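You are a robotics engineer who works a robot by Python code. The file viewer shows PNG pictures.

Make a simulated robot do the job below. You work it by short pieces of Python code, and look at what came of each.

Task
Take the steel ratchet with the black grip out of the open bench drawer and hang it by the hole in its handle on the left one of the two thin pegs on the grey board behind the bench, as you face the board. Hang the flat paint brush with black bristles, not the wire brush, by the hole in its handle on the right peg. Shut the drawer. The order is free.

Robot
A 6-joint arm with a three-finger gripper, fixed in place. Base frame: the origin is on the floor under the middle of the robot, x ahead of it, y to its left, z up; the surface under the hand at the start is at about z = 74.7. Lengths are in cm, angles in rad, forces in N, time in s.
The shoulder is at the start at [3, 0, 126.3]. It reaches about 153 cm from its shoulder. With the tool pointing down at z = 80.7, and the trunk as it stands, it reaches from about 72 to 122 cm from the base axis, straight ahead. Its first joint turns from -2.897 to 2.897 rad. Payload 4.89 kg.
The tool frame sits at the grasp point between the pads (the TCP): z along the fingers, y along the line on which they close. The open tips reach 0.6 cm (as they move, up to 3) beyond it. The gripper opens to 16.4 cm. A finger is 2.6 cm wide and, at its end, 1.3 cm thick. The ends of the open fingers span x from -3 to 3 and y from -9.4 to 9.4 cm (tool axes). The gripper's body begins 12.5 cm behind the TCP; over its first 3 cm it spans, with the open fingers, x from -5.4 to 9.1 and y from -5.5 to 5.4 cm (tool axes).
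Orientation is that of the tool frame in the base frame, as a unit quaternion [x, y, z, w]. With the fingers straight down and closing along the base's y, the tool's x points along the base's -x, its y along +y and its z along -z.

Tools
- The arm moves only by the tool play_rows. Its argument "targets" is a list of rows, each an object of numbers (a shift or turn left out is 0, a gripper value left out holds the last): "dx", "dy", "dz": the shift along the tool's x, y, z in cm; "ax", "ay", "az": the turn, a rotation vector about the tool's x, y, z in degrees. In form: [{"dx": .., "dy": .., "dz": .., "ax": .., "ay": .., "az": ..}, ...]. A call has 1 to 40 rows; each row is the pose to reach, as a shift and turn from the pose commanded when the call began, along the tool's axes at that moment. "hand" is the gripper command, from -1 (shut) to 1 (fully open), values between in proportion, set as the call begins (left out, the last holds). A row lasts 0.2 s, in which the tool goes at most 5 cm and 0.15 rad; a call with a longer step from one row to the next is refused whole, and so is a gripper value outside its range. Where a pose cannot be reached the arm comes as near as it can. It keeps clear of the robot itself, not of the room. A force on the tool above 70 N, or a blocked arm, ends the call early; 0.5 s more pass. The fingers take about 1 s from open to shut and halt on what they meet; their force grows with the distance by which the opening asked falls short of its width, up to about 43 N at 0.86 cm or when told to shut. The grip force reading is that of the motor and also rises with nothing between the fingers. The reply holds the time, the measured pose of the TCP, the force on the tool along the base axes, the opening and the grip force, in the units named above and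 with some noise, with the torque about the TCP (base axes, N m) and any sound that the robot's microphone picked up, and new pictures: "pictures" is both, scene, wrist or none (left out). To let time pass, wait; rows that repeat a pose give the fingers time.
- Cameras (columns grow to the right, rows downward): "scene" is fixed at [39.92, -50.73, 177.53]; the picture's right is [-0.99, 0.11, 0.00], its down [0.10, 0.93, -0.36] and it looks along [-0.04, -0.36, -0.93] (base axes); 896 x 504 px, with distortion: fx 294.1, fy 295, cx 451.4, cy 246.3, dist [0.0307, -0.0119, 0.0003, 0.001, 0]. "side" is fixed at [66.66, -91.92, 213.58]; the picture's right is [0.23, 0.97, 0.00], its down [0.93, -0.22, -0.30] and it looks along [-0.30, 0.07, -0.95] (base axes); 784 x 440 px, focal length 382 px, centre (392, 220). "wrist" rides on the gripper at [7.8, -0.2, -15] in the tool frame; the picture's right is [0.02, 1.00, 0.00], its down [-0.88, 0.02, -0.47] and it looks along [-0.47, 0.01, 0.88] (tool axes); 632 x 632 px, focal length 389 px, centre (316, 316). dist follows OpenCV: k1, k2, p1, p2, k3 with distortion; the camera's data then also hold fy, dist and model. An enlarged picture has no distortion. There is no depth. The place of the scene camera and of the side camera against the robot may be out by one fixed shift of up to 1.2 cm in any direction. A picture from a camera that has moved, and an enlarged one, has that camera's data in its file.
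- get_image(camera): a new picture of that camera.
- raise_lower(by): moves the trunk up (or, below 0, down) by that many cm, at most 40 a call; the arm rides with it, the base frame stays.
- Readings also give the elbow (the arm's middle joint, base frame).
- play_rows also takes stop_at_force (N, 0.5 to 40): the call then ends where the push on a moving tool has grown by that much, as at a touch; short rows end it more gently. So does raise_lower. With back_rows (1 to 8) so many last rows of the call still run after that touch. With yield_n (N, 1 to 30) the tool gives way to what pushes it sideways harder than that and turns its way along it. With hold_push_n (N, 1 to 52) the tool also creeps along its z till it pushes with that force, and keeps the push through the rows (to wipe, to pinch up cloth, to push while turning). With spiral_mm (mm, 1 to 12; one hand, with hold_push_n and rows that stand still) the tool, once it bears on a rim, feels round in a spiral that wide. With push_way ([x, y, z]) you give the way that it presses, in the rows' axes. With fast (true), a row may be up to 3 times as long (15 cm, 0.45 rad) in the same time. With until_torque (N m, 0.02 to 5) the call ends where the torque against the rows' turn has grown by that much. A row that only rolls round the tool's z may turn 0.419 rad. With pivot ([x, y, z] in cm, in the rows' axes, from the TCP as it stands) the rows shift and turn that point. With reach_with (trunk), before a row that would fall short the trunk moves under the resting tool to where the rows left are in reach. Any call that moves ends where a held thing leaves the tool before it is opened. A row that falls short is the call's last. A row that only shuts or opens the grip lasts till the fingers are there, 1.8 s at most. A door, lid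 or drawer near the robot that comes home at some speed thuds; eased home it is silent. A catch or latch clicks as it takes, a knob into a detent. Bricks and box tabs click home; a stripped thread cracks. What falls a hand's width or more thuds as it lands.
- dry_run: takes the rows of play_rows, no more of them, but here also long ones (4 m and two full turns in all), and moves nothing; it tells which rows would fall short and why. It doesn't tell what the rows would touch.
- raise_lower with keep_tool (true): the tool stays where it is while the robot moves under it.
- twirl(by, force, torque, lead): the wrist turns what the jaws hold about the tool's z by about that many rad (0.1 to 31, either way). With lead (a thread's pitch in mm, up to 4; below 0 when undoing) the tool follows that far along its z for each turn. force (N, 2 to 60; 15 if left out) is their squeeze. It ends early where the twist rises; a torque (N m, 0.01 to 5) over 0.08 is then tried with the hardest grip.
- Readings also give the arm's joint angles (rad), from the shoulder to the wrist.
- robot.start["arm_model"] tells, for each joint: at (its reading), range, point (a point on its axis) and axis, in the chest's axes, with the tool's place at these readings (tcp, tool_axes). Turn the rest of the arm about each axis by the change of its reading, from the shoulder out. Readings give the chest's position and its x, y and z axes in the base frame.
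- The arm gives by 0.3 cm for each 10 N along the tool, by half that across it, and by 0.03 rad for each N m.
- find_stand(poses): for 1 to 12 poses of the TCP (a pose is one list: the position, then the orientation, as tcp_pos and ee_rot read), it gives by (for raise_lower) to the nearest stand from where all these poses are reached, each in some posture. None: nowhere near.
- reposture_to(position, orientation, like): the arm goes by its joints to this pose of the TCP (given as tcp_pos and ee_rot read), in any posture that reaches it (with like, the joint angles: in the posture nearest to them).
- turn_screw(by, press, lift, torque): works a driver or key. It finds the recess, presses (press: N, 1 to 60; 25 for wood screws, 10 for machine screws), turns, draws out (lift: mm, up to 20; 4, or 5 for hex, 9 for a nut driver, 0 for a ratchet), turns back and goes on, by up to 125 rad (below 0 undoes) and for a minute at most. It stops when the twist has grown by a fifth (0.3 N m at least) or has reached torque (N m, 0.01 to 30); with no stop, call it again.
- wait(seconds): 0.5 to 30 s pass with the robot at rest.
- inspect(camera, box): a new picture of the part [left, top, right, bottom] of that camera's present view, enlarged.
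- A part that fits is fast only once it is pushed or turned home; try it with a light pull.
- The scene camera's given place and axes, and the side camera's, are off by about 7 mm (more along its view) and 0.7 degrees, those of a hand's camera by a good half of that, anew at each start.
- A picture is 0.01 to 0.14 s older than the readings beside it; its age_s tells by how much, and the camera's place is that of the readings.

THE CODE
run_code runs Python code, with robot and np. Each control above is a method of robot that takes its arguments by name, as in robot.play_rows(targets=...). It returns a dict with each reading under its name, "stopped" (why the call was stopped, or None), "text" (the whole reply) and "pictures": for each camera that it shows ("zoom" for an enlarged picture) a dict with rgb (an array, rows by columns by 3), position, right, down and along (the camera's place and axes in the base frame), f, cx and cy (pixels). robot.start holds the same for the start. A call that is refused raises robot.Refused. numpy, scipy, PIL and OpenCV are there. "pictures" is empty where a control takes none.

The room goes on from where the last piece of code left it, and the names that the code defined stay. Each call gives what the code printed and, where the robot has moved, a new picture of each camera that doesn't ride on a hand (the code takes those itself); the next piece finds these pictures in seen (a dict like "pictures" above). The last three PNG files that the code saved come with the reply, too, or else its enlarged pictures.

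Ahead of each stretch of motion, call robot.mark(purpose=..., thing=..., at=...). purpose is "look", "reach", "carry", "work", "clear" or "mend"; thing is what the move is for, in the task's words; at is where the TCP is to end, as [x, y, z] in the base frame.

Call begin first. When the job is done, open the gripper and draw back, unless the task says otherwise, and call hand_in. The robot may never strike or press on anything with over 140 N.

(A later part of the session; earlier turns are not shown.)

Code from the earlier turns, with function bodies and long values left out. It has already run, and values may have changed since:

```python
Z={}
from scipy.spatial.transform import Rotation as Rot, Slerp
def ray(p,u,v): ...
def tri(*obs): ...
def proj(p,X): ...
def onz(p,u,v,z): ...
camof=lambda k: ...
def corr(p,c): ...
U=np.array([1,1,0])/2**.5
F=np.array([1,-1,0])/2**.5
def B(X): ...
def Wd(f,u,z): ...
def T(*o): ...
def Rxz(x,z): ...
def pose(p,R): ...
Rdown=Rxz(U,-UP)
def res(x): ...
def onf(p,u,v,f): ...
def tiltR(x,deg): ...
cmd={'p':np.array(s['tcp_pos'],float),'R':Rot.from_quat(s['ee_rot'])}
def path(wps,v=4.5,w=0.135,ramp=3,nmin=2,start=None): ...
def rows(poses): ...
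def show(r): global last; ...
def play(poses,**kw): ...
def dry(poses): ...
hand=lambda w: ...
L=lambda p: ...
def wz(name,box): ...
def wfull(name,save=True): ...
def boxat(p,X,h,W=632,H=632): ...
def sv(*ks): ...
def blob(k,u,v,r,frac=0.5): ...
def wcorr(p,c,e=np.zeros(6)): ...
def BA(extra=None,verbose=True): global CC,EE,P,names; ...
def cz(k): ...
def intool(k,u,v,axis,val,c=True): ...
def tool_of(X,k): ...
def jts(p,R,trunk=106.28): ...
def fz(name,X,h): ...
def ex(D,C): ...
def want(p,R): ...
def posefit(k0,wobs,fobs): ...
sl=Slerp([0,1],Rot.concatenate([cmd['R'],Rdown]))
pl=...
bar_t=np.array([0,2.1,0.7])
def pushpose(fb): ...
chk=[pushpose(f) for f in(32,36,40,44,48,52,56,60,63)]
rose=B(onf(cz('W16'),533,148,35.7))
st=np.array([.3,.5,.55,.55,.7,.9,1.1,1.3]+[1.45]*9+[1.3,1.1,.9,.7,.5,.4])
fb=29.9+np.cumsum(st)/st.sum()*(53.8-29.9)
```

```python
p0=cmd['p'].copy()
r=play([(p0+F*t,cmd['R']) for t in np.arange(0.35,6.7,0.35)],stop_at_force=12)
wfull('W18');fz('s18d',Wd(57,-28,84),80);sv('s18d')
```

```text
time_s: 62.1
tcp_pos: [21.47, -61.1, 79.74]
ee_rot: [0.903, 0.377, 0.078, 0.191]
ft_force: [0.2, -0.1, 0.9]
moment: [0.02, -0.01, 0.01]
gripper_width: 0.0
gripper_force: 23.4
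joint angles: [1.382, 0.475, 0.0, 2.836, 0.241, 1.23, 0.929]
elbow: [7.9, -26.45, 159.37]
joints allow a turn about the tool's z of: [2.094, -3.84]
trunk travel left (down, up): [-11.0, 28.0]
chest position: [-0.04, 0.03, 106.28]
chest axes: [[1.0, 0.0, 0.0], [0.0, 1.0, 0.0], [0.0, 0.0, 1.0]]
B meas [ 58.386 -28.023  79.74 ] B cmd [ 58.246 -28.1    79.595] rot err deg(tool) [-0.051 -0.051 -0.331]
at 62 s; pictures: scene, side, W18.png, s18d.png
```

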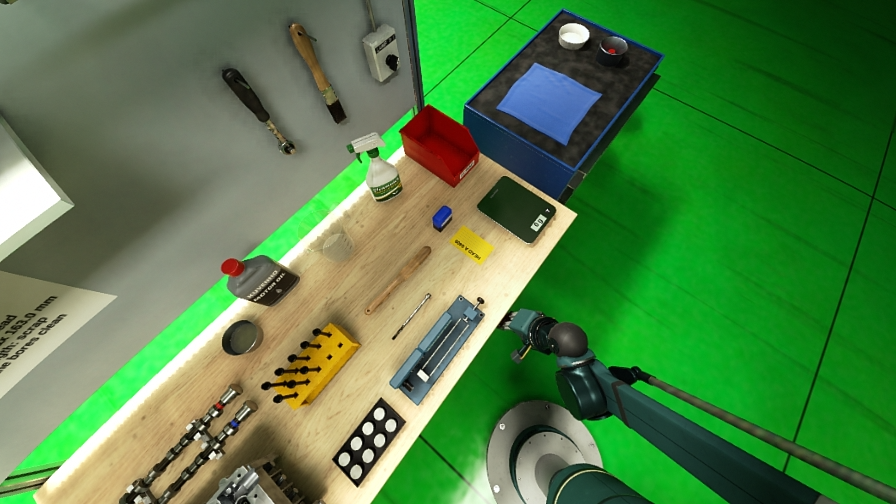

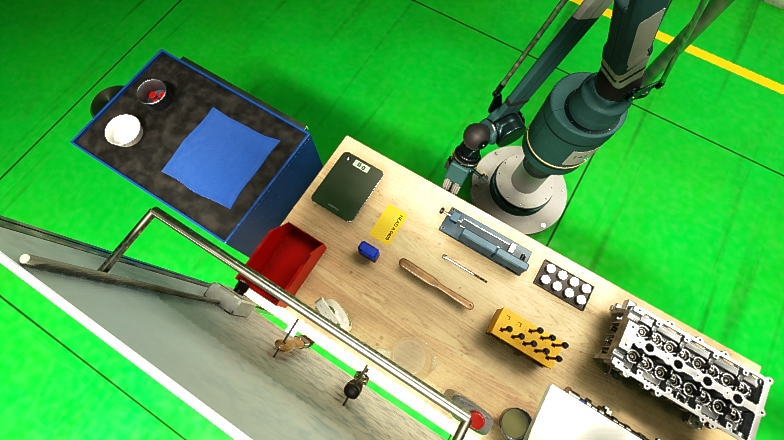

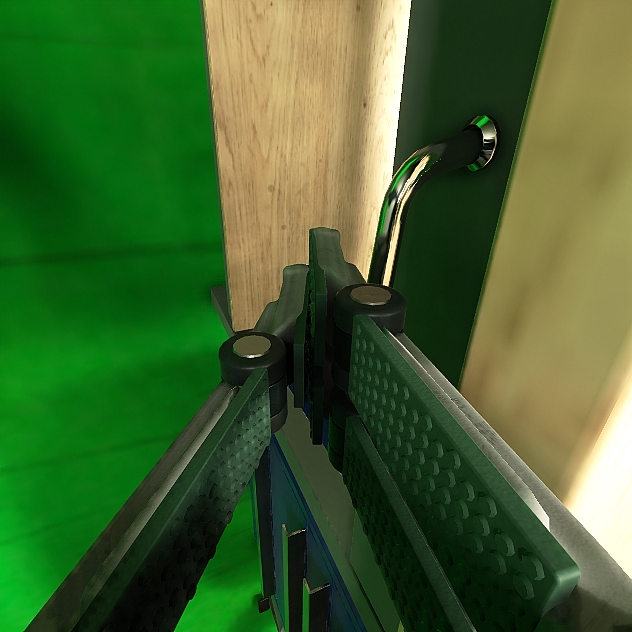

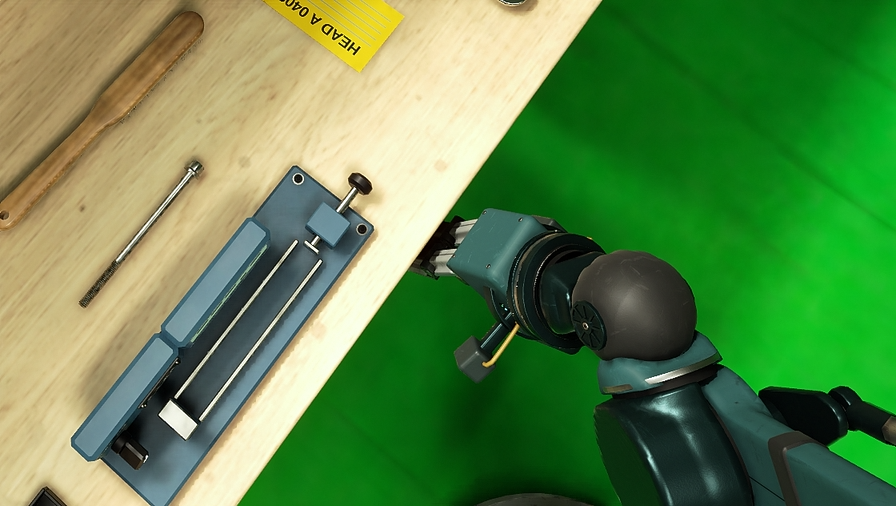

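```python
print('rose',B(onz(cz('W17'),458,144,79.91)),B(onz(cz('W18'),483,143,79.91)))
def pp(fb,t): R=tiltR(U,t);return Wd(fb,-28.1,79.85)-R.apply(bar_t),R
f0=B(cmd['p']+cmd['R'].apply(bar_t))[0]
pl=[pp(f0+d,24+4.5*min(1,d/0.8)) for d in np.arange(0.2,1.85,0.2)]
d=dry(pl)
if 'every row' in d['text']:
    r=play(pl,stop_at_force=10)
    wfull('W19')
```

```text
rose [ 57.747 -21.646  79.91 ] [ 65.584 -21.588  79.91 ]
9 rows: every row is in reach
STOPPED stopped in row 9: the force on the tool changed by as much as was asked; the commanded pose now lies on the row's line, as far along as the tool got
time_s: 64.6
tcp_pos: [22.36, -62.01, 79.57]
ee_rot: [0.894, 0.372, 0.097, 0.228]
ft_force: [-2.0, 0.7, -0.4]
moment: [-0.03, -0.02, 0.0]
gripper_width: 0.0
gripper_force: 23.2
joint angles: [1.395, 0.497, 0.0, 2.873, 0.304, 1.169, 0.897]
elbow: [8.13, -27.76, 158.45]
joints allow a turn about the tool's z of: [2.094, -3.84]
trunk travel left (down, up): [-11.0, 28.0]
chest position: [-0.04, 0.03, 106.28]
chest axes: [[1.0, 0.0, 0.0], [0.0, 1.0, 0.0], [0.0, 0.0, 1.0]]
stopped in row 9: the force on the tool changed by as much as was asked; the commanded pose now lies on the row's line, as far along as the tool got
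B meas [ 59.659 -28.037  79.57 ] B cmd [ 59.659 -28.037  79.57 ] rot err deg(tool) [0. 0. 0.]
at 65 s; pictures: scene, side, W19.png
```

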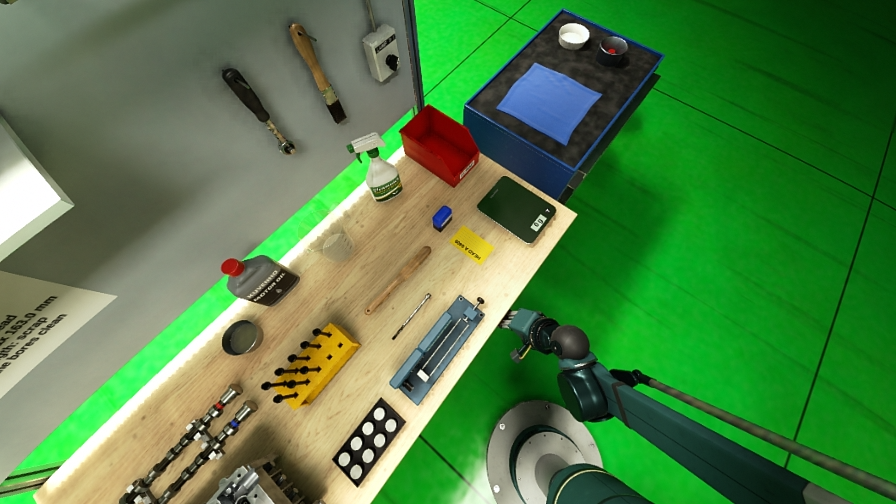

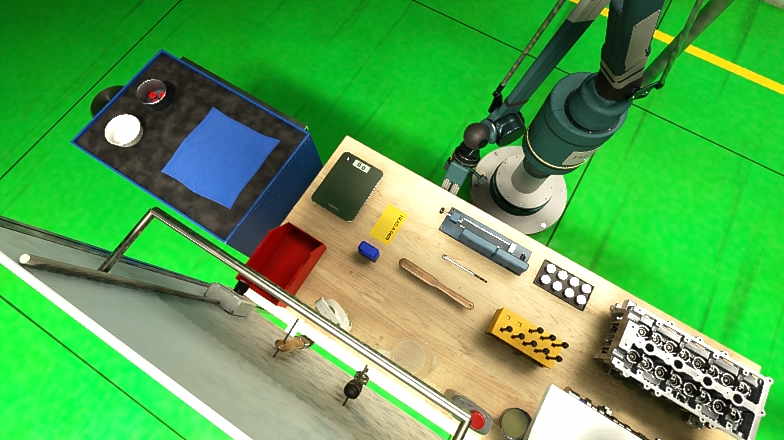

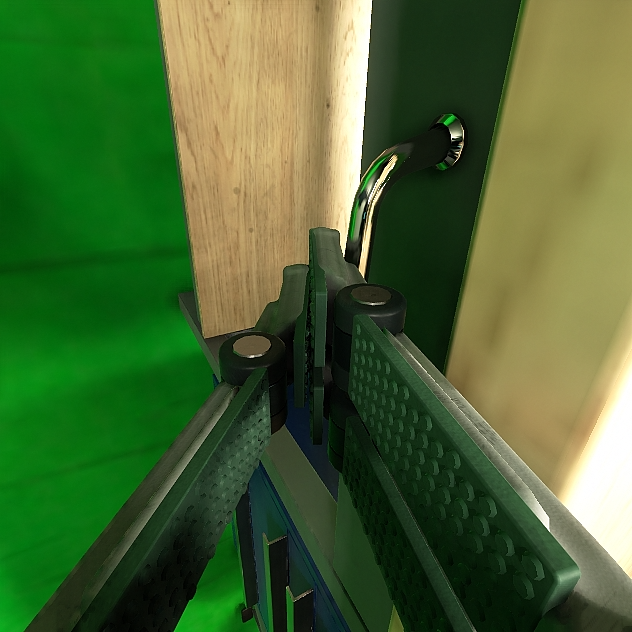

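```python
print('rose',B(onz(cz('W19'),451,142,79.91)))
robot.mark(purpose='clear',thing='bench drawer, now shut',at=L(Wd(44,-28,102)))
pl=path([(Wd(55,-28,80.6),tiltR(U,26)),(Wd(47,-28,86),tiltR(U,16))],v=3.5,ramp=2);d=dry(pl)
if 'every row' in d['text']:
    r=play(pl);wfull('W20');print('rose pred',proj(cz('W20'),Wd(65.6,-21.6,79.91)))
    r=play(path([(Wd(44,-28,102),Rdown)],v=4,ramp=2),hand=1)
    Z['sfin']=robot.inspect(camera='scene',box=[170,5,430,165])['pictures']['zoom'];Z['dfin']=robot.inspect(camera='side',box=[255,305,385,415])['pictures']['zoom'];sv('sfin','dfin')
```

```text
rose [ 65.619 -21.678  79.91 ]
7 rows: every row is in reach
time_s: 66.5
tcp_pos: [13.61, -53.04, 86.0]
ee_rot: [0.915, 0.378, 0.052, 0.129]
ft_force: [0.6, 0.0, 0.0]
moment: [-0.02, 0.06, 0.0]
gripper_width: 0.0
gripper_force: 23.6
joint angles: [1.466, 0.236, 0.0, 2.695, 0.176, 1.354, 0.873]
elbow: [4.33, -13.76, 163.85]
joints allow a turn about the tool's z of: [2.094, -3.84]
trunk travel left (down, up): [-11.0, 28.0]
chest position: [-0.03, 0.03, 106.27]
chest axes: [[1.0, 0.0, -0.0001], [0.0, 1.0, 0.0], [0.0001, 0.0, 1.0]]
B meas [ 47.129 -27.881  86.   ] B cmd [ 47. -28.  86.] rot err deg(tool) [ 0.006 -0.165  0.084]
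rose pred [585.829 137.953]
time_s: 68.3
tcp_pos: [11.41, -51.04, 102.22]
ee_rot: [0.925, 0.381, -0.001, 0.0]
ft_force: [0.4, 0.0, -0.2]
moment: [0.03, -0.01, 0.04]
gripper_width: 16.36
gripper_force: 0.0
joint angles: [1.407, -0.023, 0.0, 2.234, 0.0, 1.571, 0.953]
elbow: [2.83, 1.4, 165.57]
joints allow a turn about the tool's z of: [1.92, -3.84]
trunk travel left (down, up): [-11.0, 28.0]
chest position: [-0.04, 0.03, 106.27]
chest axes: [[1.0, 0.0, 0.0], [0.0, 1.0, 0.0], [0.0, 0.0, 1.0]]
B meas [ 44.159 -28.023 102.22 ] B cmd [ 44. -28. 102.] rot err deg(tool) [ 0.044 -0.106  0.227]
at 68 s; pictures: scene, side, W20.png, sfin.png, dfin.png
```

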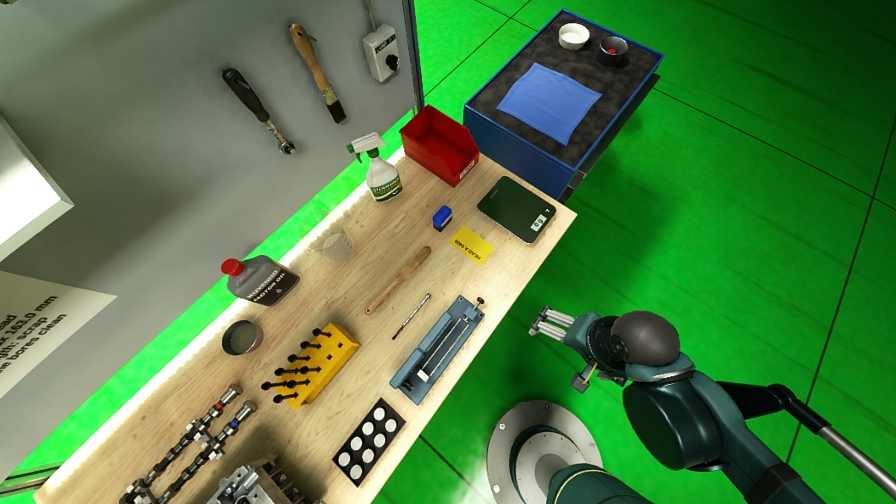

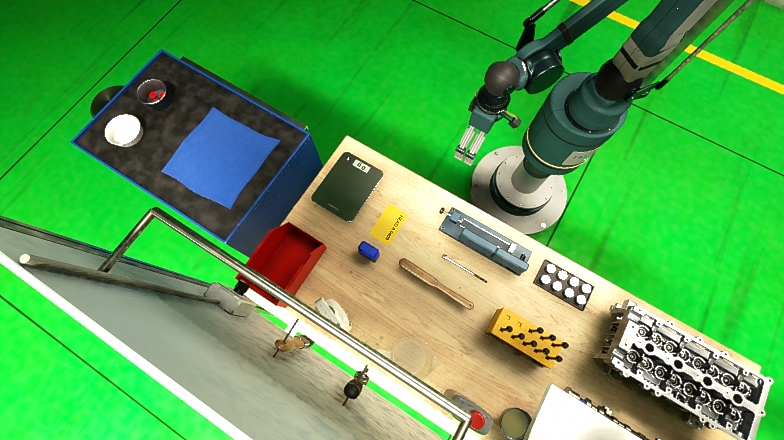

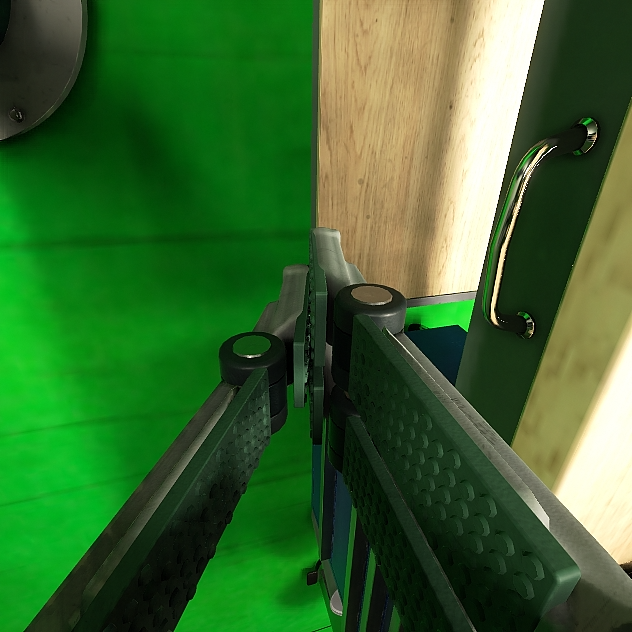

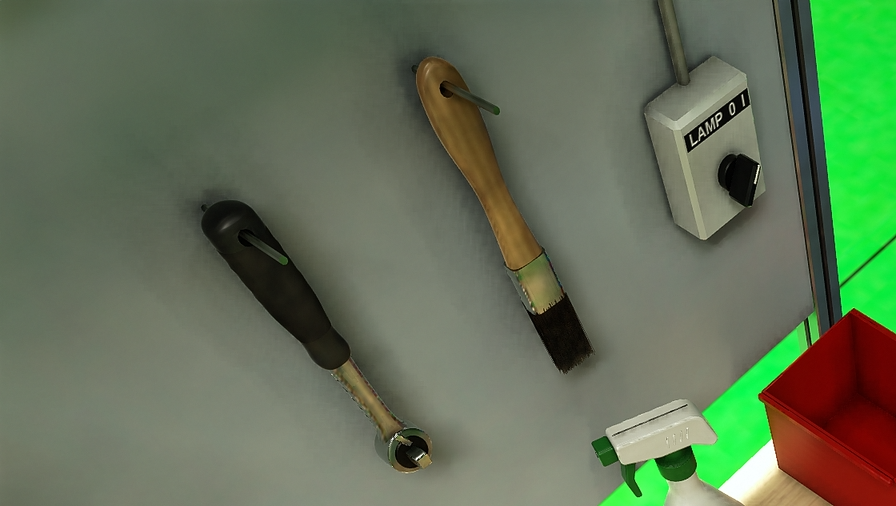

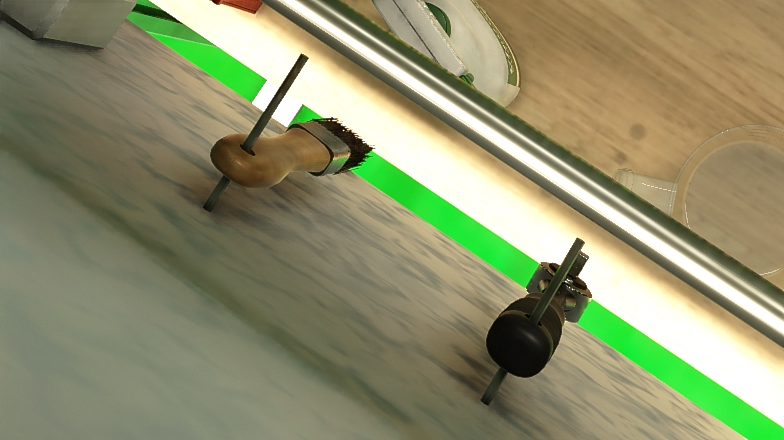

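Request:
hand_in()

```text
Handed in.
```

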